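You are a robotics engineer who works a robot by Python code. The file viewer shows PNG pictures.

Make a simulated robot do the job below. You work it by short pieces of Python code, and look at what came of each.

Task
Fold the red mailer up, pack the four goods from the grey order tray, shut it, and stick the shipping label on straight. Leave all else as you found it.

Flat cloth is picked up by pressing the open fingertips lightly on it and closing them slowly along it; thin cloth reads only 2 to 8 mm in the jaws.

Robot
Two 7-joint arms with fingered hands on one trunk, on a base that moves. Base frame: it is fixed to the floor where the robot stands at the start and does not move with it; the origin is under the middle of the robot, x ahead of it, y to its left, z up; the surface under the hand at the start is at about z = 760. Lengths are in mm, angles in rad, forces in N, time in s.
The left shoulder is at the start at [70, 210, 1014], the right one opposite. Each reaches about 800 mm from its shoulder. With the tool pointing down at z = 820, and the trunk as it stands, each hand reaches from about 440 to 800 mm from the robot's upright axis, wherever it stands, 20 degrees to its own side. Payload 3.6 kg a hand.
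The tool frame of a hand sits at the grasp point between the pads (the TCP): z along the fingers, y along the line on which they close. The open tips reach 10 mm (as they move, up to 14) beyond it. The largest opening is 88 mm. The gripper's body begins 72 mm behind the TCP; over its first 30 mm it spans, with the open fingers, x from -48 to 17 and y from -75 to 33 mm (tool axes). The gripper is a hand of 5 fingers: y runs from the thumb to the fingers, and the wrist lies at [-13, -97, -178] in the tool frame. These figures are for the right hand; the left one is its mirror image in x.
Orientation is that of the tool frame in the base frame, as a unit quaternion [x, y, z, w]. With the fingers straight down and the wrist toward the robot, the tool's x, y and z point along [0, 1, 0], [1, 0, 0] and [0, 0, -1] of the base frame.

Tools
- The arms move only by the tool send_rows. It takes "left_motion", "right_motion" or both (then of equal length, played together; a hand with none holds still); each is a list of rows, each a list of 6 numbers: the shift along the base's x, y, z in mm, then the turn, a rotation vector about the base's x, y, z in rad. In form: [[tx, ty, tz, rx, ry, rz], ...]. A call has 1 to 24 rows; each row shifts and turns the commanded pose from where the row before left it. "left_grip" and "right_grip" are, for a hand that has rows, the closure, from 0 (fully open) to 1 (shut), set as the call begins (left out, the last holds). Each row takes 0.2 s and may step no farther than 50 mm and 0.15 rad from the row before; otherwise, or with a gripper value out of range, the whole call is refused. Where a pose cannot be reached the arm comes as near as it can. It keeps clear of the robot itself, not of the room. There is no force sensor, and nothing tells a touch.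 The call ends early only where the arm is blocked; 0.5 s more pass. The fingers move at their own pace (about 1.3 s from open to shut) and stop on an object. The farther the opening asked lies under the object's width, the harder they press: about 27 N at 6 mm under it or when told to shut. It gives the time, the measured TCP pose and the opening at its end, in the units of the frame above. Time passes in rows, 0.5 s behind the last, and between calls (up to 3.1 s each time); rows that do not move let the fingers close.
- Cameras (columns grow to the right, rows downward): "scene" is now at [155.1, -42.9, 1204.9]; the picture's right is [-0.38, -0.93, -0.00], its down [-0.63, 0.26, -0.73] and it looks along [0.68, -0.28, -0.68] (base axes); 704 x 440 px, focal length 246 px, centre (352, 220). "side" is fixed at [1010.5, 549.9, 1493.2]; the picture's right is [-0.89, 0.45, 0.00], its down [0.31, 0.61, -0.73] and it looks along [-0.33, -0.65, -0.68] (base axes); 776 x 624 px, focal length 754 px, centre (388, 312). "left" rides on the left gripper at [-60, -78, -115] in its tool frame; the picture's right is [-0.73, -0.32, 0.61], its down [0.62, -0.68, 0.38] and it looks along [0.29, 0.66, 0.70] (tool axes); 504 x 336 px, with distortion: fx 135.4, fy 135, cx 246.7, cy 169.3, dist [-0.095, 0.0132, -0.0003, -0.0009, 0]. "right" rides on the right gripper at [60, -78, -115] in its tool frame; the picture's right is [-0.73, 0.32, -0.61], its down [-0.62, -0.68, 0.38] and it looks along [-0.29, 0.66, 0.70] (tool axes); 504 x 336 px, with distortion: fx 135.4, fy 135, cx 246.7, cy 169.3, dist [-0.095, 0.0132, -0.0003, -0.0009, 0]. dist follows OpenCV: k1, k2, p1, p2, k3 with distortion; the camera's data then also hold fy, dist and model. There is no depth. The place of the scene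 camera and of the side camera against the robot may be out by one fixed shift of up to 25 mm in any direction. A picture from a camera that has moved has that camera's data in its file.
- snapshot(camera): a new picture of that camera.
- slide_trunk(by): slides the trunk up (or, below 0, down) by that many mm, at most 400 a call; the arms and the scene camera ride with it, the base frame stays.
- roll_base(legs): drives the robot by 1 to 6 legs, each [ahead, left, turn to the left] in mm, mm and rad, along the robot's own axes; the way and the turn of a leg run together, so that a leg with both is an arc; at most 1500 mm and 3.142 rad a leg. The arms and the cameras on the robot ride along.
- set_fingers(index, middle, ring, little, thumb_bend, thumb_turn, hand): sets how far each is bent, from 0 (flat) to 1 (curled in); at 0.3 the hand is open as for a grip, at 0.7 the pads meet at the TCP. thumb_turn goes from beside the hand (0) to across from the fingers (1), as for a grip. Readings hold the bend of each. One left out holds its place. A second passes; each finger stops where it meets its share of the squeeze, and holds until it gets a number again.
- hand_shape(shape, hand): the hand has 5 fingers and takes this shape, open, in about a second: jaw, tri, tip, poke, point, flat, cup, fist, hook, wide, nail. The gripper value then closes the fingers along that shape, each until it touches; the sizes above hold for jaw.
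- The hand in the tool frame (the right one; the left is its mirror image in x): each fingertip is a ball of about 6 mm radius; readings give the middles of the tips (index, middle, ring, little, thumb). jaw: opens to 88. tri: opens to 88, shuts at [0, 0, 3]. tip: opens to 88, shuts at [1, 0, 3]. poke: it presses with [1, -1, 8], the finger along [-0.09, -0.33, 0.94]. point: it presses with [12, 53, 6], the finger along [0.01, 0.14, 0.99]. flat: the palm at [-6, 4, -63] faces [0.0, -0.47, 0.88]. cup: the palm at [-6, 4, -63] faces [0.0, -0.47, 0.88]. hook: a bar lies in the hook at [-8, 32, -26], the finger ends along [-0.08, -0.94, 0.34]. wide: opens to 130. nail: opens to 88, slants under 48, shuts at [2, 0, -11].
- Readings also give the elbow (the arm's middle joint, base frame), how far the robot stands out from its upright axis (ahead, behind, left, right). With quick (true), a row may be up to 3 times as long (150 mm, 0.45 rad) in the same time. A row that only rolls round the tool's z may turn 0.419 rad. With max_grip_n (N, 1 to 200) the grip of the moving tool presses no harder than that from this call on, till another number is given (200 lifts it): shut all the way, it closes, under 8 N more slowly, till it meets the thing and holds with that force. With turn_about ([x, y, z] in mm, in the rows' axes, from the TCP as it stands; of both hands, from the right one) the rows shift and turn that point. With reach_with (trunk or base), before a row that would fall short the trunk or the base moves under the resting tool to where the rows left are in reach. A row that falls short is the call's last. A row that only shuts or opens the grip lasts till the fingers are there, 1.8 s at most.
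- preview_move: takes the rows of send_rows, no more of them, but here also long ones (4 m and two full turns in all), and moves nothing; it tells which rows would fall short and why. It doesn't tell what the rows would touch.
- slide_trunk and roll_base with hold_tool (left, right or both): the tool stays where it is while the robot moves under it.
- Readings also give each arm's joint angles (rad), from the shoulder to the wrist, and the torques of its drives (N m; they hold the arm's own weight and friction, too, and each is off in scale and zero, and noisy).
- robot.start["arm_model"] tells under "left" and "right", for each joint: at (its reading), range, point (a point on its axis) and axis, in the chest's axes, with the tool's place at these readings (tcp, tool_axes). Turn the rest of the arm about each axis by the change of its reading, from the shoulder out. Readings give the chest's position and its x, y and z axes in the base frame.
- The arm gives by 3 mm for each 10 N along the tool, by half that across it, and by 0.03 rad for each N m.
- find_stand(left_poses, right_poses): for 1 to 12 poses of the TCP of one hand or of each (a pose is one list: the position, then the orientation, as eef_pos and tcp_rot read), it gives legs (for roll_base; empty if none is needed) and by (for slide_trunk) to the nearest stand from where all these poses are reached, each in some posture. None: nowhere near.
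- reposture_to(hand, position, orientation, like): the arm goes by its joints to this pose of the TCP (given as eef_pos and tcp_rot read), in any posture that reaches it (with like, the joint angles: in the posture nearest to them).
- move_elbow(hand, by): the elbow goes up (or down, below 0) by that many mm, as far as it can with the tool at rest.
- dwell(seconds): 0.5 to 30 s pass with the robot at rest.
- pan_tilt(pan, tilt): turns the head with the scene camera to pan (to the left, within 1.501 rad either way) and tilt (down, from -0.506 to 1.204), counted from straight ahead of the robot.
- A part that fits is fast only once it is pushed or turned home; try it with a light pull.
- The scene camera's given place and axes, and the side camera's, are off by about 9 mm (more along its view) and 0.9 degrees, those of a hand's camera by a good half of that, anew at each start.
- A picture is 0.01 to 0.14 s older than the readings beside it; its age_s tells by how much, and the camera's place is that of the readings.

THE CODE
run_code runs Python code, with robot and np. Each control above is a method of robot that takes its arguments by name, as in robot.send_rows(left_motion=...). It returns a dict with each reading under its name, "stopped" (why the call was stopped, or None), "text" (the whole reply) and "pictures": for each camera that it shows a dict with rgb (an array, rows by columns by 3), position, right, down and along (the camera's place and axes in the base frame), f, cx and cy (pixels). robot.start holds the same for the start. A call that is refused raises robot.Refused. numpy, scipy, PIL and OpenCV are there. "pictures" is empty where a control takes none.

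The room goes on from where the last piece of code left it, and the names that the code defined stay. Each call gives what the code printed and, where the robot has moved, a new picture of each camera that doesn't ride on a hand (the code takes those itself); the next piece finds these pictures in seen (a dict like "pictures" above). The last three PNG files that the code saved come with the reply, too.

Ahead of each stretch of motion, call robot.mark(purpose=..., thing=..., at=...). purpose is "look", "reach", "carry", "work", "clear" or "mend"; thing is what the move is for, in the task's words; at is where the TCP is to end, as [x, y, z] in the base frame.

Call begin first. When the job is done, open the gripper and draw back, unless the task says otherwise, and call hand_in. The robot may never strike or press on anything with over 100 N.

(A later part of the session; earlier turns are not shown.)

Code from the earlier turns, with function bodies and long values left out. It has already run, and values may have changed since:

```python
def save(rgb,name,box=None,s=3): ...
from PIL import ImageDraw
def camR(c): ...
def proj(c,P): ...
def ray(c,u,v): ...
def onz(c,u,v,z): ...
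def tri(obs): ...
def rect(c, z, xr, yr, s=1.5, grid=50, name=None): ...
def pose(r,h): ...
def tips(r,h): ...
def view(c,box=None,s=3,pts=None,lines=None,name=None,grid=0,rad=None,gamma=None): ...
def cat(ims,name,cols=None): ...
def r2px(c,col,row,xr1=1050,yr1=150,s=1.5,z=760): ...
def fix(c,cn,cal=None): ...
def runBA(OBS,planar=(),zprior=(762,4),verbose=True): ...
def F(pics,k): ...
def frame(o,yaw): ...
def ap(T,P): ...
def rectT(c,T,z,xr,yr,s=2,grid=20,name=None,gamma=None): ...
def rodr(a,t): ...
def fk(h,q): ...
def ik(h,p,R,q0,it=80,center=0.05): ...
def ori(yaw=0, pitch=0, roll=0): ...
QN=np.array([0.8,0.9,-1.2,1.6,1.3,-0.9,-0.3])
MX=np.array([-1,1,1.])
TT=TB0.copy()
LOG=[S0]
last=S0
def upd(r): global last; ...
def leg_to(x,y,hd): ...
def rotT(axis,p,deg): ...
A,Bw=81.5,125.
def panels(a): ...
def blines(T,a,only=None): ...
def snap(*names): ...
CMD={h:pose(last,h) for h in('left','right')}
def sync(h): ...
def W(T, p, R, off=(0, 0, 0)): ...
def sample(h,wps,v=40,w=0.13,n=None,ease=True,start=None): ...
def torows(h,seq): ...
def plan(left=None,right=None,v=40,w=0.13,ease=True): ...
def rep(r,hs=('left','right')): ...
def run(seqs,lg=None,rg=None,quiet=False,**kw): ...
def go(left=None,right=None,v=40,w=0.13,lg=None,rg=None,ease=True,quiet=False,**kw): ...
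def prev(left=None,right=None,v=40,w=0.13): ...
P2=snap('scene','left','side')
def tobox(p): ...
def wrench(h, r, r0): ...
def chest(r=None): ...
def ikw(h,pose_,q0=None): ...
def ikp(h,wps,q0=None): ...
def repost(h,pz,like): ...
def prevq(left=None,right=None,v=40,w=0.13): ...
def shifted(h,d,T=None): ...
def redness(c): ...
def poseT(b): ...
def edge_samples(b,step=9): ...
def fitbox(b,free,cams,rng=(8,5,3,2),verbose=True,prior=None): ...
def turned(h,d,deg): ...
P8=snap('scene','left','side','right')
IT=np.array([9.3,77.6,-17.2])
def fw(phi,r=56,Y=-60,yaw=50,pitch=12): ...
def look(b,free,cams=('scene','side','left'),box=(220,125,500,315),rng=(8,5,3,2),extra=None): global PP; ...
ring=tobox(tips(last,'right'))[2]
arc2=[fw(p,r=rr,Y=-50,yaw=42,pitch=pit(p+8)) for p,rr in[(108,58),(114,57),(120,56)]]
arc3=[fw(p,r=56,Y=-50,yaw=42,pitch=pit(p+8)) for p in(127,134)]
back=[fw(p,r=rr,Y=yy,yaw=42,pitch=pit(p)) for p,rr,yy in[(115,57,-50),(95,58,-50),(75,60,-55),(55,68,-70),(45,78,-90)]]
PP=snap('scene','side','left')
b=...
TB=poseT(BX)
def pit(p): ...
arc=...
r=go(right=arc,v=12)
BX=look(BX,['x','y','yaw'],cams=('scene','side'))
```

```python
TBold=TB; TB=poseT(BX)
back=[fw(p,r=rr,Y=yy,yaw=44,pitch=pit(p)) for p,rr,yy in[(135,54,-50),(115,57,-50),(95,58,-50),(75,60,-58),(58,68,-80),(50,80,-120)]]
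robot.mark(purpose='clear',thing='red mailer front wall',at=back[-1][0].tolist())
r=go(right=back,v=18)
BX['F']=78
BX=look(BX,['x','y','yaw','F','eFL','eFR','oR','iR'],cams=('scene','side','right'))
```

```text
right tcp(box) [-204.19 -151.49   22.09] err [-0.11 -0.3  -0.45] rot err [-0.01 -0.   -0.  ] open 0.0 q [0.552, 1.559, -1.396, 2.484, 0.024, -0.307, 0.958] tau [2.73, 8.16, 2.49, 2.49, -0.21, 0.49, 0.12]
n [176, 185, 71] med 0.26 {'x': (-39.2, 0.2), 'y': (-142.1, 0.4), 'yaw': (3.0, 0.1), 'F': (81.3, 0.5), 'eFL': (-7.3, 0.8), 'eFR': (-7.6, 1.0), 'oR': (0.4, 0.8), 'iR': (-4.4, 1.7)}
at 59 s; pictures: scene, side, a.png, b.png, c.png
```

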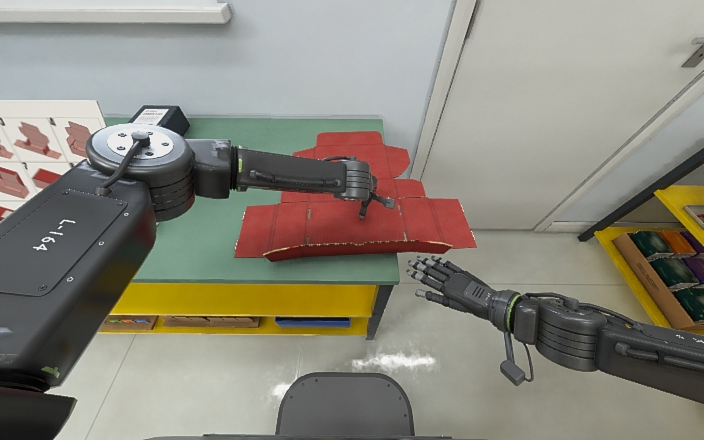

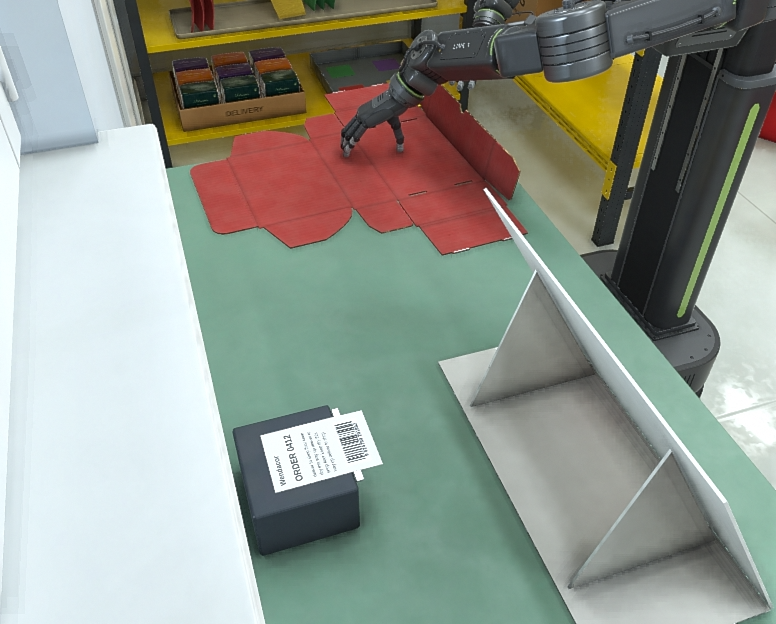

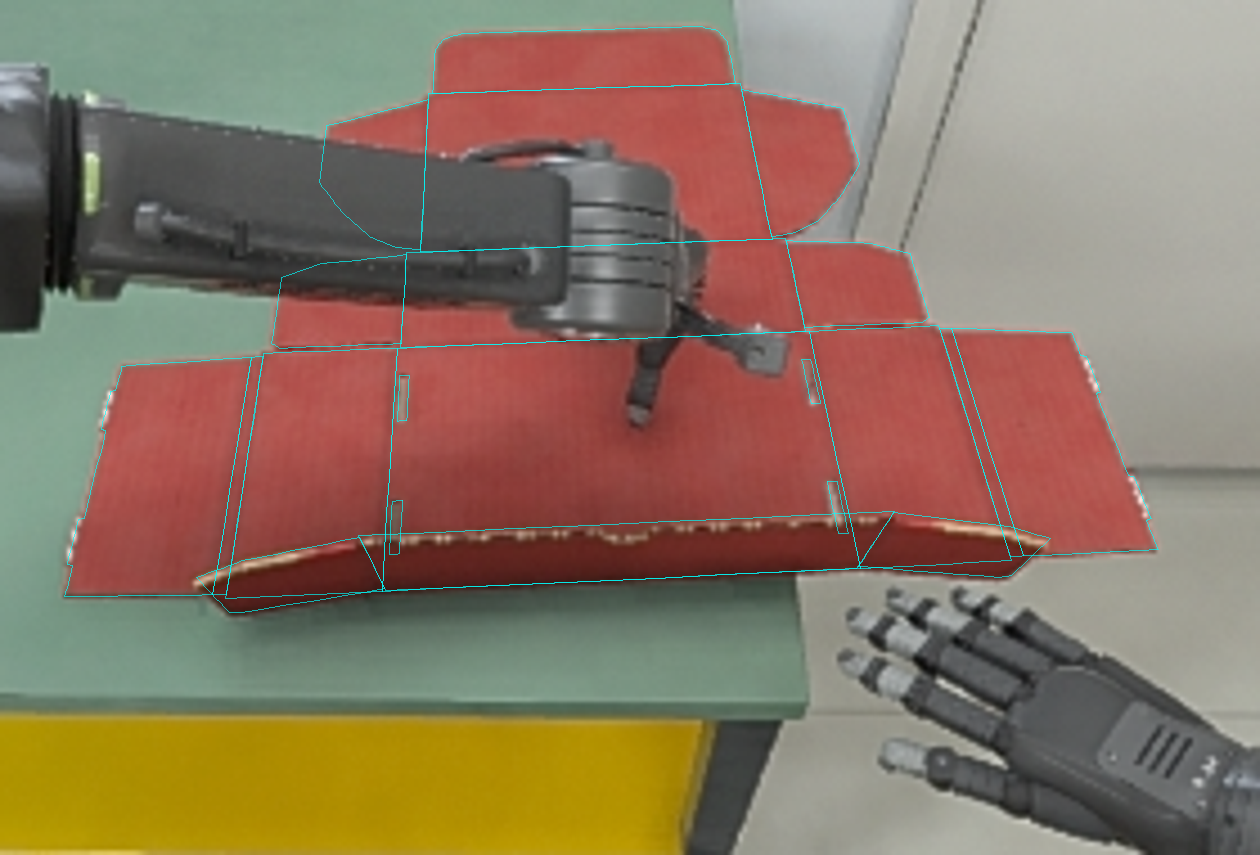

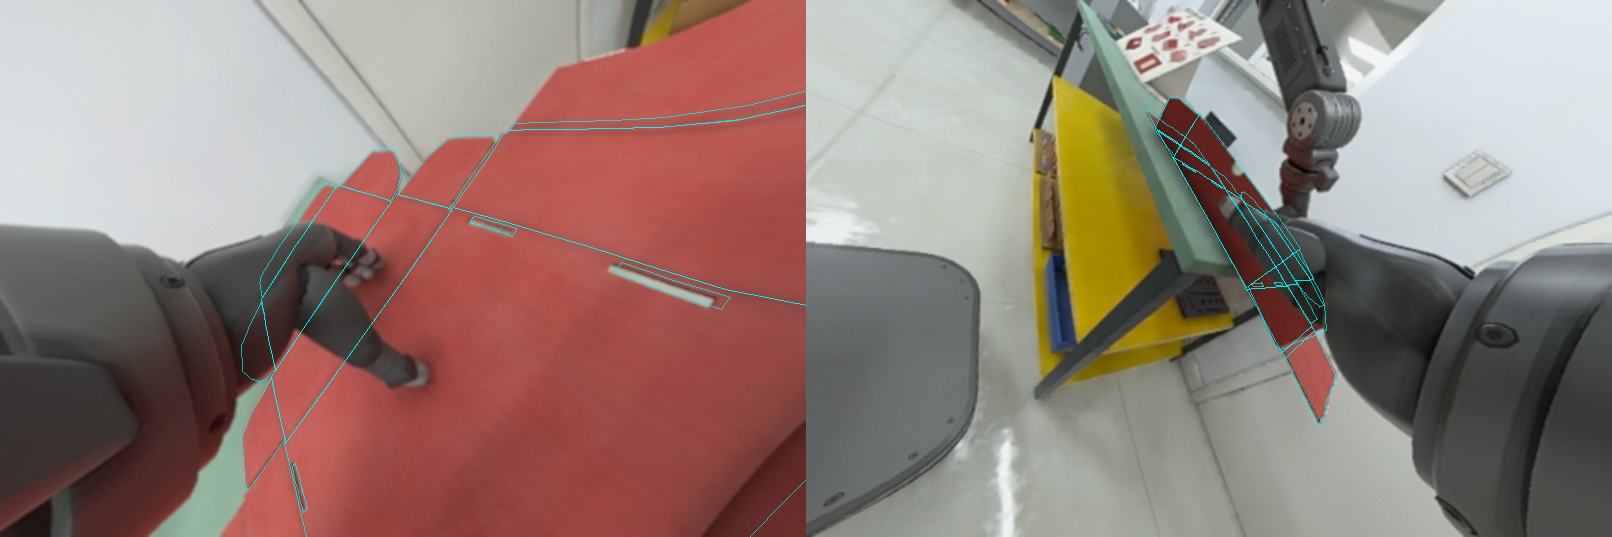

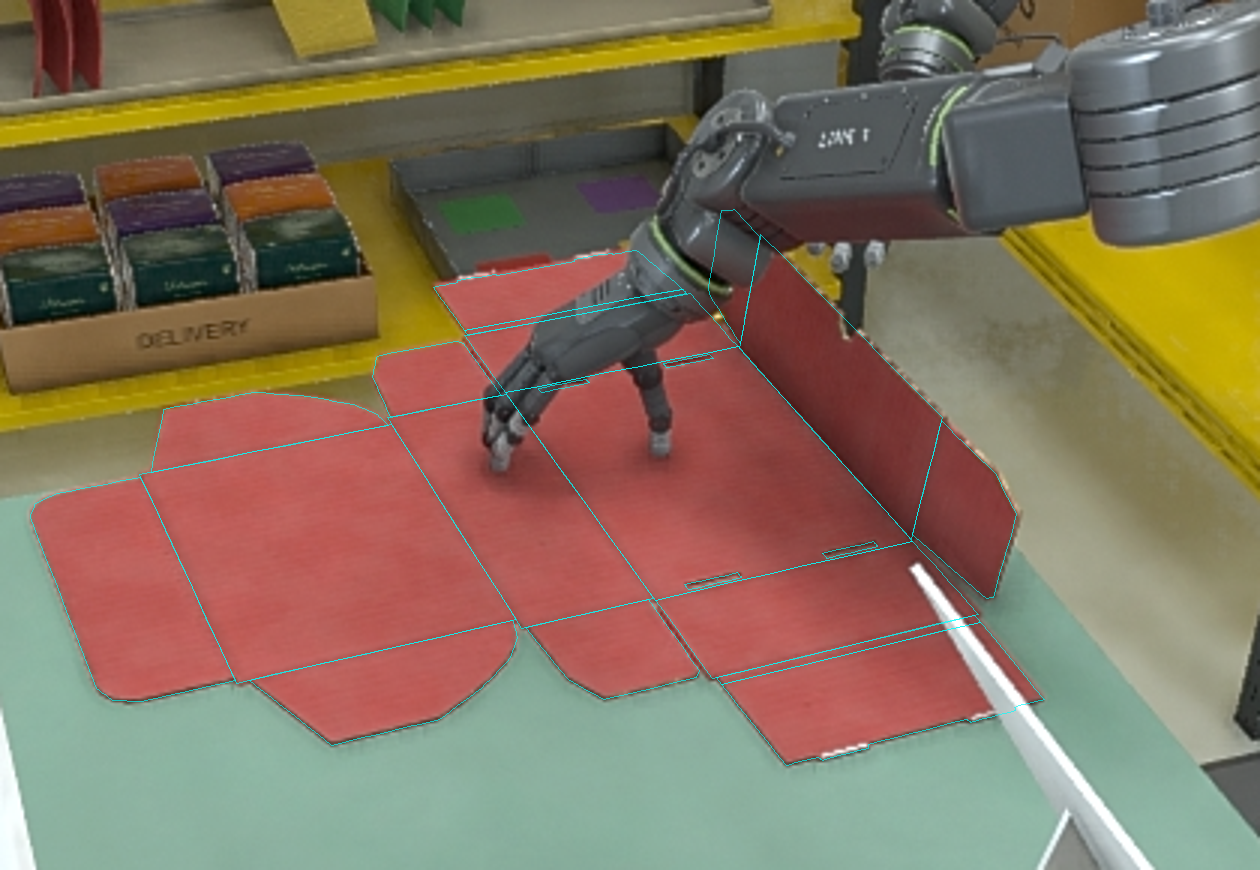

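```python
TB=poseT(BX); sync('right')
robot.mark(purpose='reach',thing='red mailer back wall',at=W(TB,(140,-110,-14),ori(76,5),IT)[0].tolist())
print(tobox(tips(last,'right')))
r=upd(robot.set_fingers(hand='right',index=0.0,middle=1.0,ring=1.0,little=1.0,thumb_bend=0.9,thumb_turn=0.5))
print(r['right_bend'],r['right_fingertips'])
PP=snap('scene','right','left','side'); r=robot.snapshot(camera='scene'); print(r.get('right_bend'),r.get('right_fingertips'))
TP=tips(r,'right') if 'right_fingertips' in r else tips(last,'right')
view(F(PP,'scene'),(390,230,570,390),6,name='a.png',gamma=.7,pts=TP,rad=6)
view(F(PP,'right'),None,2.5,name='b.png',gamma=.7,pts=TP,rad=6)
```

```text
[[-158.32  -93.47   63.9 ]
 [-140.1  -101.65   61.99]
 [-131.85 -120.31   64.89]
 [-134.38 -147.79   69.31]
 [-203.26 -102.29   71.06]]
[0.0, 0.16, 0.16, 0.24, 0.82, 0.17] [[9.6, 82.1, -21.2], [-9.8, 68.8, 0.4], [-30.7, 65.3, -4.9], [-51.1, 50.4, -18.2], [39.4, 38.9, -38.4]]
None None
at 60 s; pictures: scene, side, a.png, b.png
```

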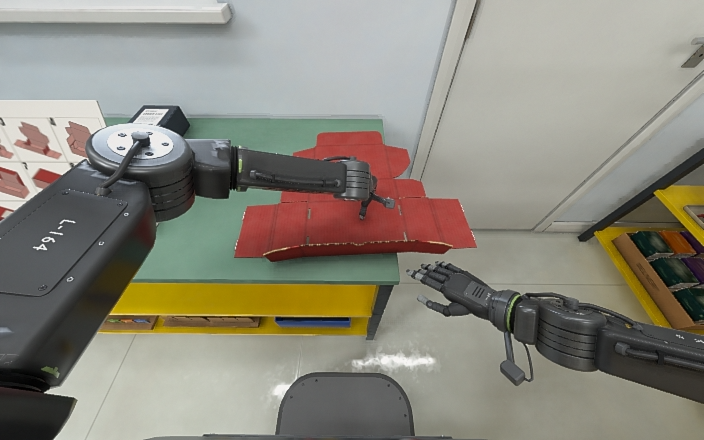

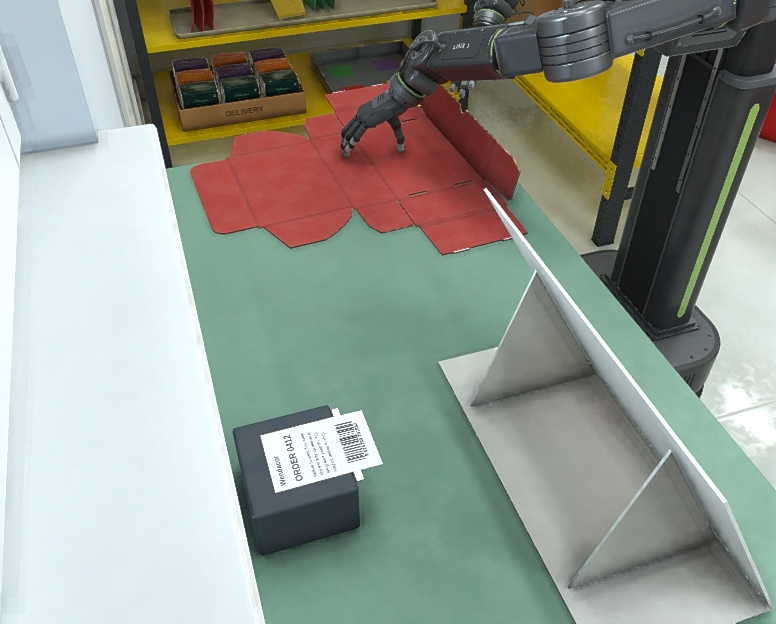

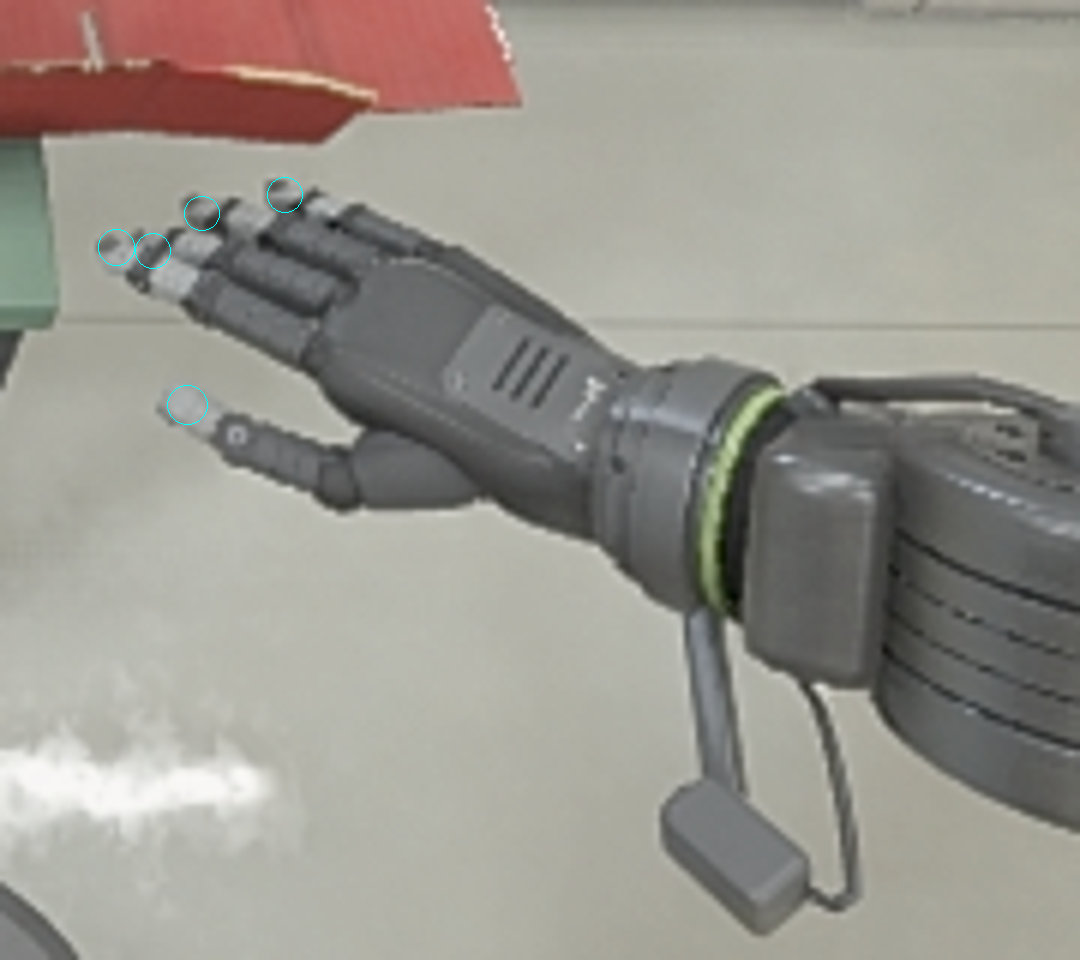

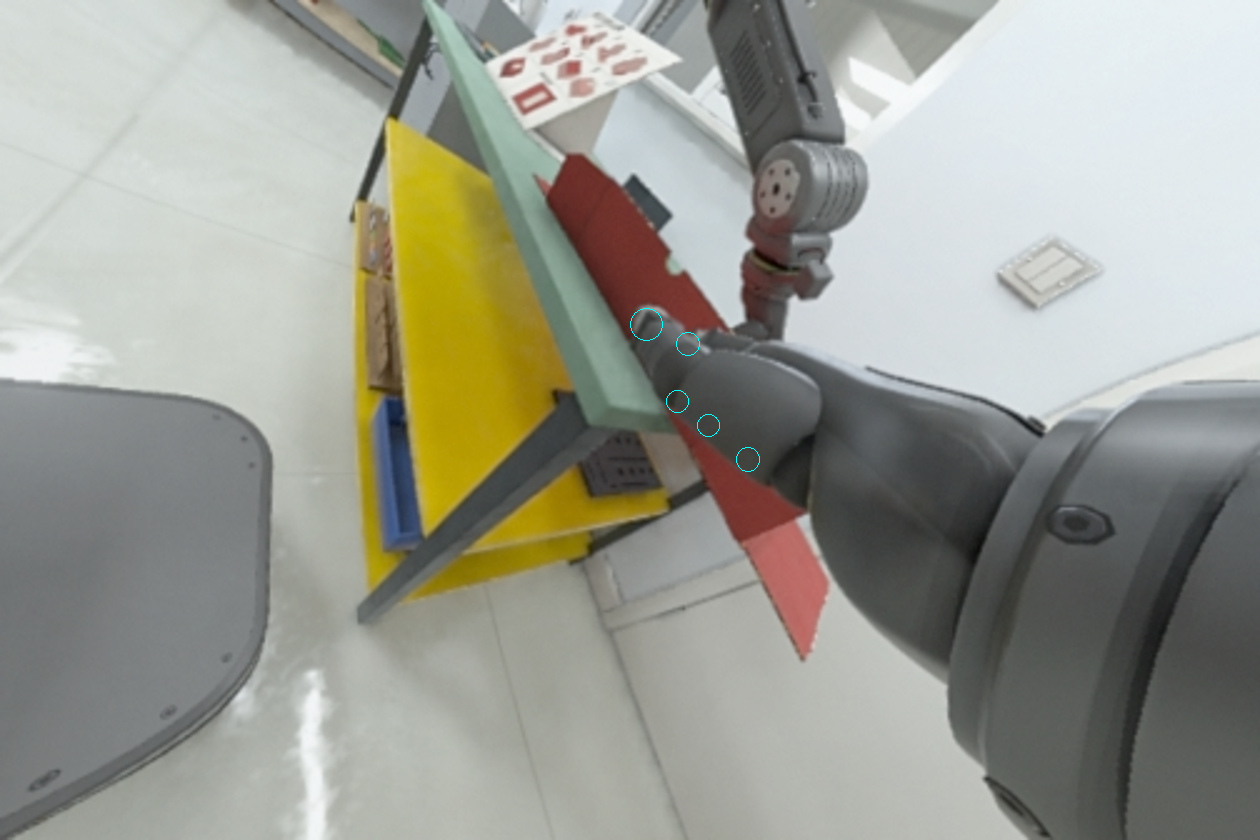

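```python
r=robot.snapshot(camera='scene'); print(r['text']); print(r.keys())
view(F(r['pictures'],'scene'),(390,230,570,390),6,name='a.png',gamma=.7,pts=TP,rad=6)
print(last['text'])
```

```text
taken
dict_keys(['stopped', 'text', 'taken', 'pictures'])
clock: 59.9
left_eef_pos: [466.6, -566.6, 771.8]
left_tcp_rot: [0.849, 0.529, 0.009, 0.008]
left_opening: 78.0
left_shape: jaw
left_bend: [0.3, 0.3, 0.3, 0.3, 0.38, 0.97]
left_fingertips: [[-5.2, 49.5, 1.4], [9.1, 49.7, 3.0], [23.5, 49.8, 0.1], [36.7, 48.0, -16.2], [0.3, -47.2, 0.7]]
left_joint angles: [1.471, 0.164, -1.944, 1.424, 0.803, -0.908, 1.368]
left_joint torques: [5.9, 0.03, 0.81, 1.56, 1.62, -0.54, -0.06]
left_elbow: [317.4, -248.2, 1059.1]
right_eef_pos: [188.3, -658.9, 782.2]
right_tcp_rot: [0.432, 0.892, 0.117, 0.06]
right_opening: 38.5
right_shape: fingers
right_bend: [0.0, 0.16, 0.16, 0.24, 0.82, 0.17]
right_fingertips: [[9.6, 82.1, -21.2], [-9.8, 68.8, 0.4], [-30.7, 65.3, -4.9], [-51.1, 50.4, -18.2], [39.4, 38.9, -38.4]]
right_joint angles: [0.552, 1.559, -1.396, 2.482, 0.026, -0.309, 0.958]
right_joint torques: [3.57, 8.07, 2.7, 2.41, -0.11, 0.57, 0.02]
right_elbow: [-78.5, -942.0, 1080.3]
trunk travel left (down, up): [-639.0, 301.0]
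robot x, y, heading: [-92.0, -421.2, -0.16]
stands out: [636.0, 267.0, 303.0, 583.0]
chest position: [-87.5, -420.7, 1102.5]
chest axes: [[0.9876, -0.1567, -0.0004], [0.1567, 0.9876, 0.0012], [0.0002, -0.0012, 1.0]]
head pan, tilt: [-0.002, 0.949]
at 62 s; pictures: a.png
```

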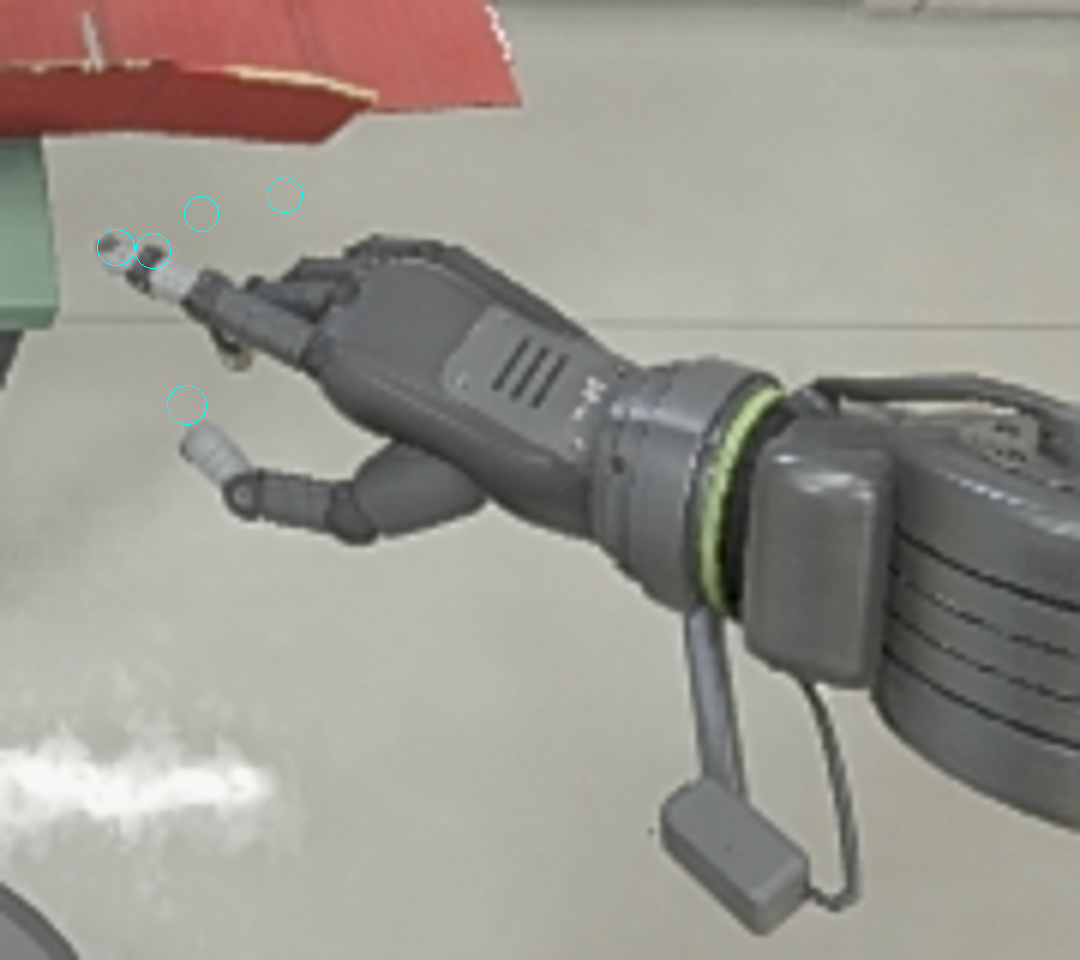

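```python
MCP=np.array([[11,12,-57],[-7,14,-58],[-25,11,-60],[-41,5,-68]],float)
def finger_caps(i,tip,name):
    # two-link finger from its knuckle to the tip, bowed to the back
    a=MCP[i]; t=np.array(tip,float); L=[80,86,82,70][i]; d=np.linalg.norm(t-a); u=(t-a)/d
    l1,l2=.53*L,.47*L; x=np.clip((l1*l1-l2*l2+d*d)/(2*d),-l1,l1); hh=np.sqrt(max(l1*l1-x*x,0))
    n=np.cross([-1,0,0],u); n/=np.linalg.norm(n); p=a+u*x+n*hh*.8
    return [(name,a,p,9,8),(name,p,t,8,6.5)]
def hand_caps(h,ft):
    ft=np.array(ft,float)*(MX if h=='left' else 1); C=[]
    for i,n in enumerate(['index','middle','ring','little']): C+=finger_caps(i,ft[i],n)
    tb=np.array([3,-48,-85.]); t=ft[4]; mid=(tb+t)/2+np.array([0,-7,4.]); mid[0]=t[0]*.8
    C+=[('thumb',tb,mid,16,10),('thumb',mid,t,9,7)]
    for i in range(4): C.append(('palm',MCP[i]+[0,-3,0],np.array([-13+(MCP[i][0]+15)*.55,-48,-112.]),12,18))
    C+=[('wrist',np.array([-13,-55,-122.]),np.array([-13,-75,-149.]),33,35),('wristj',np.array([-13,-97,-178.]),np.array([-13,-98,-179.]),50,50),
        ('cam',np.array([61,-80,-117.]),np.array([71,-103,-141.]),16,16),('camarm',np.array([15,-62,-130.]),np.array([62,-85,-125.]),6,6)]
    m=MX if h=='left' else np.ones(3); out=[]
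    for n,a,b,r1,r2 in C:
        k=max(2,int(np.linalg.norm(b-a)/6)+1)
        for s in np.linspace(0,1,k): out.append((n,(a+(b-a)*s)*m,r1+(r2-r1)*s))
    return np.array([o[0] for o in out]),np.array([o[1] for o in out]),np.array([o[2] for o in out])
def dist_poly(P,Q):
    n=np.cross(Q[1]-Q[0],Q[-1]-Q[0]); n/=np.linalg.norm(n); c=Q.mean(0)
    dz=(P-Q[0])@n; inside=np.ones(len(P),bool); de=np.full(len(P),1e9)
    for i in range(len(Q)):
        a,b=Q[i],Q[(i+1)%len(Q)]; e=b-a; m=np.cross(n,e); m*=np.sign(m@(c-a)); inside&=(P-a)@m>=-1e-6*0-0.5*np.linalg.norm(m)*0
        t=np.clip((P-a)@e/(e@e),0,1); de=np.minimum(de,np.linalg.norm(P-a-np.outer(t,e),axis=1))
    return np.where(inside,np.abs(dz),de)
def clear(h,pz,ft,b,lim=6,skip=()):
    N,P,Rr=hand_caps(h,ft); Pw=pz[0]+P@pz[1].T; Pb=ap(np.linalg.inv(poseT(b)),Pw); out=[]
    for k,Q in panels(b).items():
        if k.startswith('slot') or k in skip: continue
        if k in('iL','iR'): Q=Q[[0,1,10,11]]
        d=dist_poly(Pb,Q)-Rr-1; j=d.argmin()
        if d[j]<lim: out.append(f'{k}:{N[j]} {d[j]:.0f}')
    Pt=ap(np.linalg.inv(TT),Pw); lo=np.array([-181,-235.5,-25]); hi=np.array([425,1500,-.5])
    d=np.linalg.norm(np.maximum(np.maximum(lo-Pt,Pt-hi),0),axis=1)-Rr; j=d.argmin()
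    if d[j]<lim: out.append(f'bench:{N[j]} {d[j]:.0f}')
    lo=np.array([-80,359,0]); hi=np.array([112,820,265]); d=np.linalg.norm(np.maximum(np.maximum(lo-Pt,Pt-hi),0),axis=1)-Rr; j=d.argmin()
    if d[j]<lim+10: out.append(f'board:{N[j]} {d[j]:.0f}')
    return ' | '.join(out)
def handgap(pl,fl,pr,fr):
    N1,P1_,R1=hand_caps('left',fl); N2,P2_,R2=hand_caps('right',fr)
    D=np.linalg.norm((pl[0]+P1_@pl[1].T)[:,None]-(pr[0]+P2_@pr[1].T)[None],axis=2)-R1[:,None]-R2[None]
    i,j=np.unravel_index(D.argmin(),D.shape); return f'{N1[i]}-{N2[j]} {D[i,j]:.0f}'
def showhand(c,h,pz,ft,box,s,name=None):
    N,P,Rr=hand_caps(h,ft); Pw=pz[0]+P@pz[1].T
    im=view(c,box,s,gamma=.7); d=ImageDraw.Draw(im,'RGBA'); uv=(proj(c,Pw)-box[:2])*s
    for (x,y),p,r in zip(uv,Pw,Rr):
        r=r*c['f']/((p-c['position'])@camR(c)[2])*s; d.ellipse([x-r,y-r,x+r,y+r],outline=(0,255,255,90))
    if name: im.save(name)
    return im
JAW=[[5,49,2],[-9,50,3],[-23,50,0],[-36,48,-16],[0,-50,1]]; JAWL=(np.array(JAW)*MX).tolist()
cat([showhand(F(P8,'scene'),'right',pose(LOG[-14] if False else [l for l in LOG if l['right_shape']=='flat'][0],'right'),[[10.2,79.5,-18.5],[-8.3,89,-16.2],[-26.9,82.2,-20.9],[-47.2,64.7,-32.8],[45,35,-38]],(380,290,560,440),4),
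     showhand(F(P2,'side'),'left',(W(TT,(44.9,0.1,16.9),ori(-20,0))),JAWL,(340,60,500,220),4)],'a.png')
```

```text
at 62 s; pictures: a.png
```

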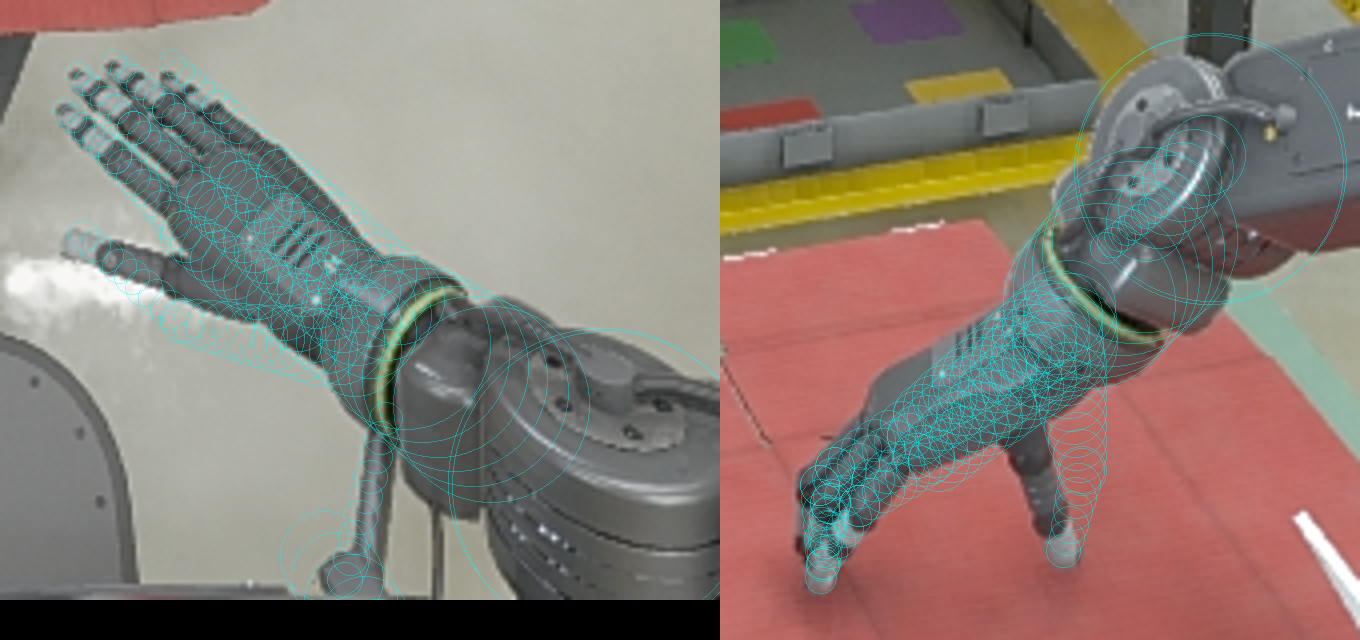

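```python
def hand_caps(h,ft):
    ft=np.array(ft,float)*(MX if h=='left' else 1); C=[]
    for i,n in enumerate(['index','middle','ring','little']): C+=finger_caps(i,ft[i],n)
    tb=np.array([3,-24,-78.]); t=ft[4]; d=np.linalg.norm(t-tb); mid=tb+(t-tb)*.55; bow=np.sqrt(max(44**2-(d/2)**2,0))
    mid=mid+np.array([t[0]/50,-1+abs(t[0])/60,0.2])*min(bow,22)*.8
    C+=[('thumb',tb,mid,14,10),('thumb',mid,t,9,7)]
    for i in range(4): C.append(('palm',MCP[i]+[0,-3,0],np.array([-13+(MCP[i][0]+15)*.55,-38,-100.]),12,19))
    C+=[('wrist',np.array([-13,-52,-118.]),np.array([-13,-75,-149.]),35,36),('wristj',np.array([-13,-97,-178.]),np.array([-13,-98,-179.]),50,50),
        ('cam',np.array([61,-80,-117.]),np.array([71,-103,-141.]),16,16),('camarm',np.array([15,-62,-130.]),np.array([62,-85,-125.]),6,6)]
    m=MX if h=='left' else np.ones(3); out=[]
    for n,a,b,r1,r2 in C:
        k=max(2,int(np.linalg.norm(b-a)/6)+1)
        for s in np.linspace(0,1,k): out.append((n,(a+(b-a)*s)*m,r1+(r2-r1)*s))
    return np.array([o[0] for o in out]),np.array([o[1] for o in out]),np.array([o[2] for o in out])
IT=np.array([9.8,81,-20.])
PNT=[IT,[-9,-15,-15],[-22,-15,-17],[-34,-12,-25],[0,0,0]]
def bw(phi,r,Y,yaw,pitch,roll=0):
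    a=np.radians(phi); return W(TB,(A+r*np.cos(a),Y,r*np.sin(a)),ori(yaw,pitch,roll),IT)
def settle(h,pz,ft,b,keys,lo,hi,touch):
    # smallest angle of keys[0] at which the listed panels lie clear of the hand
    N,P,Rr=hand_caps(h,ft); Pb=ap(np.linalg.inv(poseT(b)),pz[0]+P@pz[1].T)
    for th in np.arange(hi,lo,-1.):
        pn=panels(dict(b,**{keys:th}))
        for k in touch:
            d=dist_poly(Pb,pn[k])-Rr-1
            if d.min()<0: return th+1,k,N[d.argmin()]
    return lo,None,None
path=[(None,W(TB,(-100,-250,60),ori(55,5),IT)),(None,W(TB,(60,-250,45),ori(68,5),IT)),(None,W(TB,(132,-222,25),ori(72,5),IT)),(None,W(TB,(134,-220,-14),ori(72,5),IT)),
 (0,W(TB,(138,-160,-14),ori(73,6),IT)),(0,W(TB,(140,-111,-12),ori(74,7),IT)),(0,bw(10,59,-110,74,7)),(0,bw(25,60,-100,75,7)),(0,bw(45,66,-92,77,5)),(0,bw(65,85,-85,80,2)),(0,bw(80,105,-80,82,0)),(0,bw(98,110,-70,83,-3)),(0,bw(120,110,-55,80,-10)),(0,bw(138,108,-50,76,-18))]
q=np.array(last['right_joint angles'])
for f_,pz in path:
    q,ep,er,mg,pts=ikw('right',pz,q); b=dict(BX); s=''
    if f_ is not None:
        th,k,n=settle('right',pz,PNT,b,'B',0,175,['B','lid']); b['B']=th; s=f'B={th} by {k}:{n}'
        for key in('eBR','dR'):
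            a,_,n=settle('right',pz,PNT,b,key,0,100,[key]); b[key]=a; s+=f' {key}={a}({n})'
    print(f'ep{ep:3.0f} mg{mg:5.2f}',s,'||',clear('right',pz,PNT,b,skip=('B','lid','eBR','dR') if f_ is not None else ()))
print(prevq(right=[p for _,p in path]))
```

```text
ep  0 mg 0.61  || 
ep  0 mg 0.19  || 
ep 23 mg 0.04  || 
ep 39 mg 0.06  || 
ep 25 mg 0.10 B=0 by None:None eBR=14.0(index) dR=0(None) || 
ep 17 mg 0.14 B=6.0 by B:index eBR=36.0(index) dR=0(None) || bench:index 4
ep  8 mg 0.12 B=29.0 by B:index eBR=42.0(index) dR=0(None) || 
ep  0 mg 0.11 B=50.0 by B:index eBR=28.0(index) dR=0(None) || 
ep  0 mg 0.15 B=67.0 by B:index eBR=21.0(index) dR=2.0(index) || 
ep  0 mg 0.15 B=79.0 by lid:index eBR=0(None) dR=18.0(palm) || 
ep  0 mg 0.16 B=89.0 by lid:index eBR=0(None) dR=14.0(palm) || 
ep  0 mg 0.22 B=103.0 by lid:index eBR=0(None) dR=9.0(palm) || 
ep  0 mg 0.29 B=124.0 by lid:index eBR=0(None) dR=18.0(thumb) || 
ep  0 mg 0.29 B=142.0 by lid:index eBR=0(None) dR=7.0(thumb) || 
23 rows: right hand would fall short: row 12, 13 (row 12: joint 6 at its end (1 is at the shoulder); short by 29.0 mm and 0.017 rad; another posture of the arm reaches the last pose; with reach_with the robot
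at 64 s; pictures: scene, side
```

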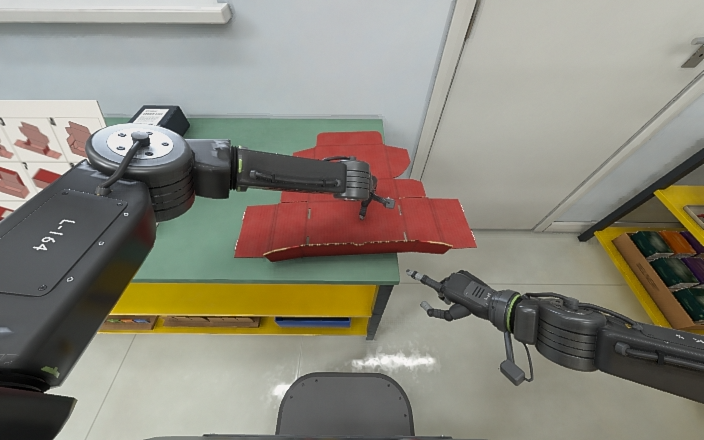

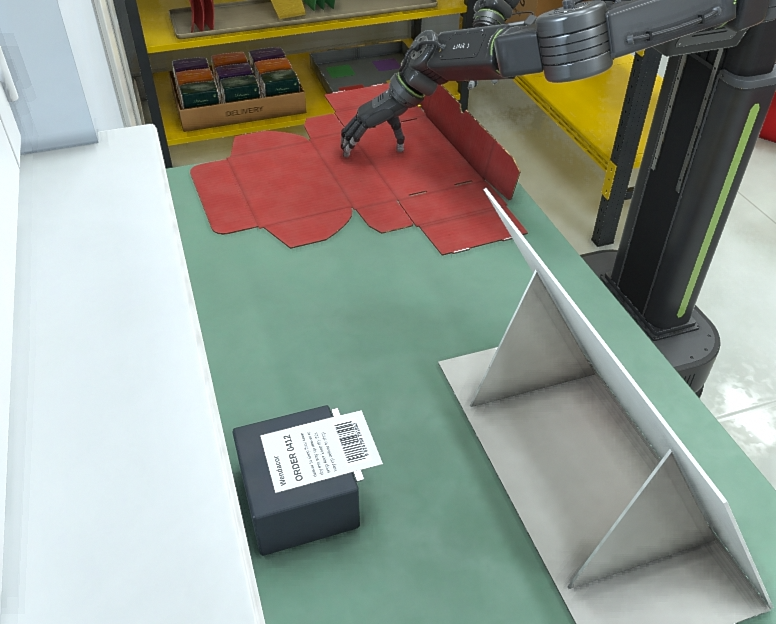

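```python
def ikw(h,pose_,q0=None,dbase=(0,0,0)):
    C=chest().copy(); C[:3,3]+=C[:3,:3]@np.array(dbase,float); Ci=np.linalg.inv(C)
    q,ep,er,mg,pts=ik(h,ap(Ci,pose_[0]),Ci[:3,:3]@pose_[1],QN if q0 is None else q0)
    return q,ep,er,mg,ap(C,pts)
path=[(None,W(TB,(-150,-190,70),ori(50,10),IT)),(None,W(TB,(-90,-260,70),ori(58,10),IT)),(None,W(TB,(40,-250,65),ori(68,10),IT)),(None,W(TB,(134,-224,40),ori(74,12),IT)),(None,W(TB,(136,-220,-13),ori(76,14),IT)),
 (0,W(TB,(140,-160,-13),ori(76,15),IT)),(0,W(TB,(142,-112,-12),ori(76,16),IT)),(0,bw(8,61,-111,76,17)),(0,bw(25,62,-97,77,16)),(0,bw(45,68,-90,79,10)),(0,bw(65,86,-85,82,4)),(0,bw(80,105,-80,84,0)),(0,bw(98,110,-70,85,-3)),(0,bw(120,110,-55,84,-12)),(0,bw(136,108,-50,80,-18))]
q=np.array(last['right_joint angles'])
Lh=W(TB,(-4,-15,10),ori(-20,0))
for i,(f_,pz) in enumerate(path):
    q,ep,er,mg,pts=ikw('right',pz,q,(55 if i>2 else 0,0,0)); b=dict(BX); s=''
    if f_ is not None:
        th,k,n=settle('right',pz,PNT,b,'B',0,175,['B','lid']); b['B']=th; s=f'B={th} by {k}:{n}'
        for key in('eBR','dR'):
            a,_,n=settle('right',pz,PNT,b,key,0,100,[key]); b[key]=a; s+=f' {key}={a}({n})'
    print(f'ep{ep:3.0f} mg{mg:5.2f}',s,'||',clear('right',pz,PNT,b,skip=('B','lid','eBR','dR') if f_ is not None else ()),'|| hands',handgap(Lh,JAWL,pz,PNT))
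for B_,l_ in[(90,8),(100,10),(105,12),(110,13)]: print(B_,clear('left',Lh,JAWL,dict(BX,B=B_,lid=l_),lim=25,skip=('base',)))
print(ikw('left',Lh,np.array(last['left_joint angles']),(55,0,0))[:4])
```

```text
ep  0 mg 0.27  ||  || hands cam-index 141
ep  0 mg 0.52  ||  || hands cam-index 200
ep 35 mg 0.00  ||  || hands index-index 199
ep 64 mg 0.00  ||  || hands index-index 196
ep105 mg 0.00  ||  || hands index-index 195
ep106 mg 0.00 B=0 by None:None eBR=9.0(index) dR=0(None) ||  || hands index-index 147
ep110 mg 0.00 B=2.0 by B:index eBR=25.0(index) dR=0(None) || bench:index 4 || hands index-index 115
ep 98 mg 0.00 B=22.0 by B:index eBR=29.0(index) dR=0(None) ||  || hands index-index 113
ep 85 mg 0.00 B=46.0 by B:index eBR=26.0(index) dR=0(None) ||  || hands index-index 102
ep 61 mg 0.00 B=65.0 by B:index eBR=18.0(palm) dR=0(None) ||  || hands middle-index 92
ep 36 mg 0.00 B=78.0 by lid:index eBR=0(None) dR=16.0(palm) ||  || hands middle-index 85
ep 14 mg 0.00 B=88.0 by lid:index eBR=0(None) dR=14.0(palm) ||  || hands middle-index 82
ep  0 mg 0.02 B=102.0 by lid:index eBR=0(None) dR=10.0(palm) ||  || hands index-index 64
ep  0 mg 0.03 B=124.0 by lid:index eBR=0(None) dR=3.0(thumb) ||  || hands palm-index 28
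ep  0 mg 0.00 B=140.0 by lid:index eBR=0(None) dR=0(None) ||  || hands palm-index 5
90 F:thumb 24 | B:little 21 | bench:middle 1
100 F:thumb 24 | B:little 16 | bench:middle 1
105 F:thumb 24 | B:ring 12 | lid:little 21 | bench:middle 1
110 F:thumb 24 | B:ring 8 | lid:wristj 11 | tuck:wristj 9 | bench:middle 1
(array([ 1.4 ,  0.29, -1.91,  1.91,  0.6 , -1.23,  1.63]), np.float64(1.1457157353758233e-13), np.float64(3.036719545507595e-16), np.float64(0.1819844151055494))
at 64 s; pictures: none, as the robot has not moved
```

```python
for db in [(55,0,0),(55,-40,0),(55,0,-30)]:
    print(db)
    for i,(f_,pz) in enumerate(path[2:9]):
        q,ep,er,mg,pts=ikw('right',pz,QN,db); print(f'  ep{ep:3.0f} mg{mg:5.2f}',q,np.round(tobox(pts[3])))
# the robot's own view: same rows shifted 55 mm towards the robot
fwd=chest()[:3,0]
print(prevq(right=[p for _,p in path[:2]]+[(p[0]-55*fwd,p[1]) for _,p in path[2:]]))
```

```text
(55, 0, 0)
  ep  0 mg 0.27 [ 0.68  1.15 -0.83  1.38  2.09 -1.14 -1.38] [-303. -435.  243.]
  ep  0 mg 0.03 [ 1.07  0.66 -1.06  0.56  2.08 -1.38 -1.71] [-170. -340.  233.]
  ep 12 mg 0.01 [ 1.    0.52 -0.81  0.34  1.87 -1.41 -1.88] [-157. -306.  211.]
  ep  0 mg 0.03 [ 1.03  0.41 -0.83  0.26  1.9  -1.38 -1.88] [-140. -274.  210.]
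  ep  0 mg 0.17 [ 0.92  0.47 -0.89  0.61  1.94 -1.24 -1.68] [-163. -291.  186.]
  ep  0 mg 0.18 [ 0.92  0.52 -0.91  0.71  1.97 -1.23 -1.62] [-169. -305.  190.]
  ep  0 mg 0.22 [ 0.94  0.57 -0.97  0.86  1.98 -1.19 -1.51] [-174. -317.  196.]
(55, -40, 0)
  ep  0 mg 0.34 [ 0.67  1.13 -0.83  1.49  2.02 -1.07 -1.26] [-303. -472.  237.]
  ep  0 mg 0.14 [ 1.02  0.7  -1.05  0.78  2.05 -1.28 -1.57] [-184. -388.  224.]
  ep  4 mg 0.01 [ 1.03  0.44 -0.81  0.27  1.86 -1.4  -1.88] [-146. -323.  212.]
  ep  0 mg 0.16 [ 0.94  0.48 -0.9   0.58  1.94 -1.25 -1.69] [-163. -332.  190.]
  ep  0 mg 0.25 [ 0.89  0.45 -0.89  0.72  1.9  -1.17 -1.58] [-168. -325.  178.]
  ep  0 mg 0.25 [ 0.9   0.49 -0.91  0.81  1.92 -1.16 -1.52] [-172. -336.  182.]
  ep  0 mg 0.28 [ 0.92  0.53 -0.97  0.93  1.92 -1.13 -1.43] [-173. -346.  189.]
(55, 0, -30)
  ep  0 mg 0.26 [ 0.76  1.2  -0.88  1.42  2.11 -1.16 -1.33] [-305. -441.  230.]
  ep  0 mg 0.05 [ 1.11  0.74 -1.12  0.7   2.13 -1.36 -1.62] [-179. -358.  216.]
  ep  5 mg 0.00 [ 1.19  0.52 -1.71  0.23  2.72 -1.41 -1.96] [-141. -300.  205.]
  ep  0 mg 0.10 [ 1.    0.56 -0.97  0.6   2.02 -1.32 -1.69] [-164. -315.  179.]
  ep  0 mg 0.20 [ 0.94  0.56 -0.95  0.77  1.98 -1.22 -1.57] [-171. -313.  165.]
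  ep  0 mg 0.20 [ 0.95  0.59 -0.96  0.84  2.   -1.21 -1.52] [-174. -323.  171.]
  ep  0 mg 0.23 [ 0.98  0.63 -1.    0.96  2.01 -1.19 -1.43] [-176. -332.  179.]
23 rows: right hand would fall short: row 12, 13 (row 12: joint 6 at its end (1 is at the shoulder); short by 12.0 mm and 0.017 rad; another posture of the arm reaches the last pose; with reach_with the robot
at 66 s; pictures: scene, side
```

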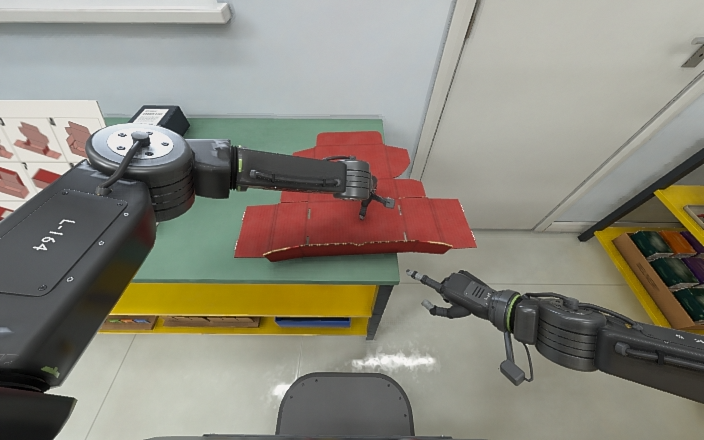

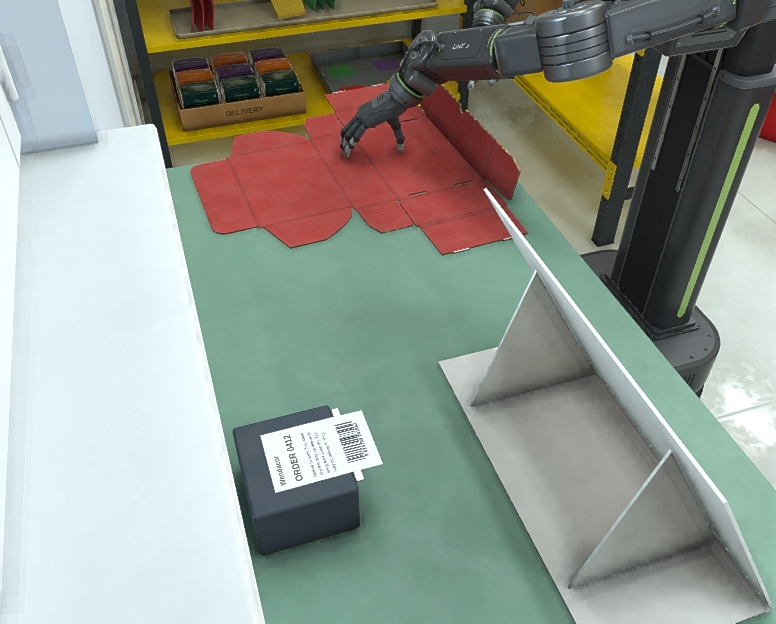

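```python
robot.mark(purpose='reach',thing='red mailer back wall',at=path[6][1][0].tolist())
r=upd(robot.set_fingers(hand='right',thumb_bend=0.75,thumb_turn=1.0)); print(r['right_bend'],r['right_fingertips'])
cur=tobox(CMD['left'][0]); RL=TB[:3,:3].T@CMD['left'][1]
wl=[W(TB,(cur[0],cur[1],22),RL),W(TB,(-4,-15,24),ori(-20,0))]
wr=[W(TB,(-150,-190,75),ori(50,10),IT),W(TB,(-90,-235,75),ori(58,10),IT),W(TB,(20,-175,115),ori(66,10),IT)]
wr=[W(TB,(-150,-190,80),ori(50,10),IT),W(TB,(-90,-235,75),ori(58,10),IT),W(TB,(10,-190,65),ori(66,10),IT)]
for pz in sample('right',wr,v=20): 
    s=clear('right',pz,PNT,BX,lim=8)
    if s: print(s)
print(prevq(left=wl,right=wr))
r=go(left=wl,right=wr,v=32)
print(r['right_bend'],r['right_fingertips'])
```

```text
[0.0, 0.92, 0.89, 0.95, 0.79, 0.88] [[9.6, 82.1, -21.2], [-8.3, -15.0, -35.6], [-19.3, -19.8, -33.7], [-35.0, -15.9, -47.9], [14.7, 4.6, -5.1]]
9 rows: every row is in reach
left tcp(box) [ -5.33 -16.44  24.89] err [-1.33 -1.44  0.89] rot err [ 0. -0. -0.] open 82.9 q [1.515, 0.262, -1.957, 1.766, 0.724, -1.082, 1.559] tau [14.39, -0.67, 6.76, 0.39, -0.37, -0.04, -0.05]
right tcp(box) [ -10.98 -261.64   30.69] err [ 1.1   2.05 -0.55] rot err [0.01 0.   0.  ] open 61.8 q [-1.122, 2.398, 0.164, 1.496, 0.536, 0.728, 0.892] tau [11.24, 4.63, 2.34, -2.74, 0.31, 0.57, 0.11]
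[0.0, 1.0, 1.0, 1.0, 0.78, 0.98] [[9.6, 82.1, -21.2], [-8.4, -6.5, -47.5], [-21.4, -8.7, -54.1], [-37.4, -9.6, -55.3], [3.9, 5.9, -4.5]]
at 72 s; pictures: scene, side
```

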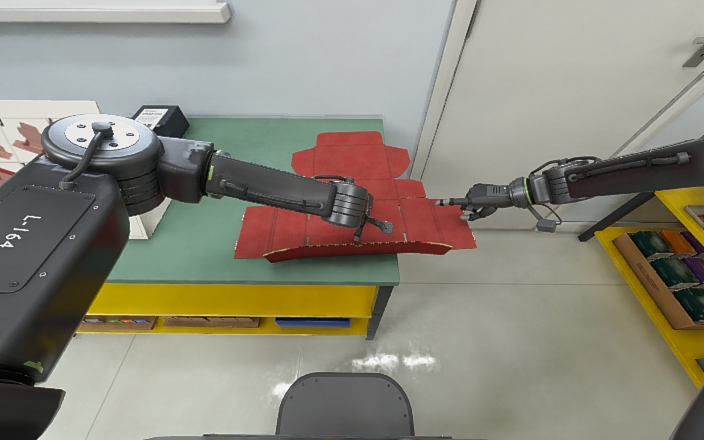

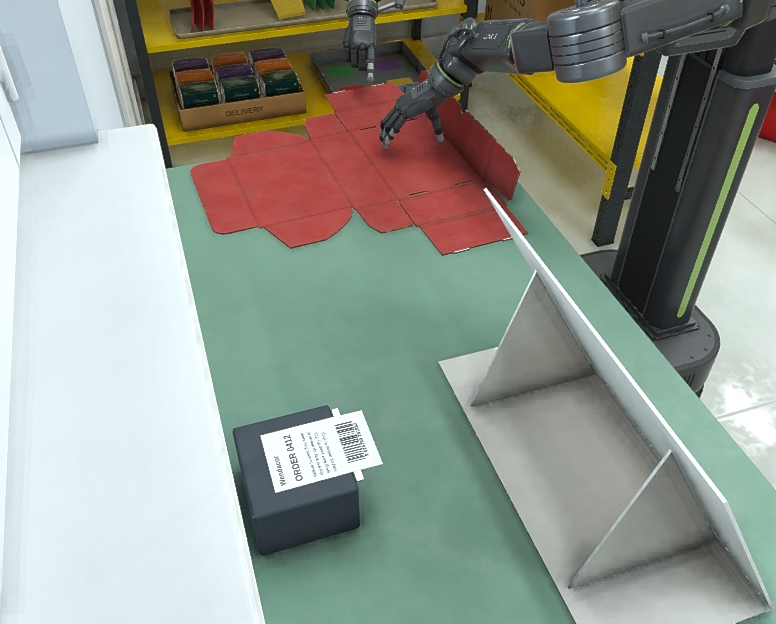

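```python
r=upd(robot.roll_base(legs=[[55,-70,0]],hold_tool='left'))
print(r['robot x, y, heading'],r['chest position'])
rep(r); sync('left'); sync('right')
print(r['right_bend'],r['right_fingertips'])
BX=look(BX,['x','y','yaw','F','eFL','eFR'],cams=('scene','side'),box=(170,130,480,340))
```

```text
[-43.1, -497.7, -0.158] [-42.0, -497.7, 1106.0]
left tcp(box) [ -3.8  -14.59  23.99] err [ 0.2   0.41 -0.01] rot err [ 0. -0. -0.] open 82.9 q [1.515, 0.503, -2.012, 2.094, 0.574, -1.157, 1.648] tau [13.13, -0.95, 6.34, 0.94, -0.31, -0.03, -0.09]
right tcp(box) [  38.98 -333.45   31.29] err [ 51.06 -69.76   0.05] rot err [ 0.01 -0.    0.  ] open 61.8 q [-1.133, 2.398, 0.169, 1.487, 0.538, 0.728, 0.888] tau [11.1, 4.64, 2.78, -2.89, 0.32, 0.54, 0.11]
[0.0, 1.0, 1.0, 1.0, 0.78, 0.98] [[9.6, 82.1, -21.2], [-8.4, -6.5, -47.5], [-21.2, -7.5, -53.4], [-37.4, -9.6, -55.3], [3.9, 5.9, -4.5]]
n [178, 183] med 0.24 {'x': (-39.6, 0.2), 'y': (-141.6, 0.4), 'yaw': (3.0, 0.1), 'F': (81.2, 0.6), 'eFL': (-7.8, 0.8), 'eFR': (-8.2, 0.9)}
at 74 s; pictures: scene, side, a.png, b.png, c.png
```

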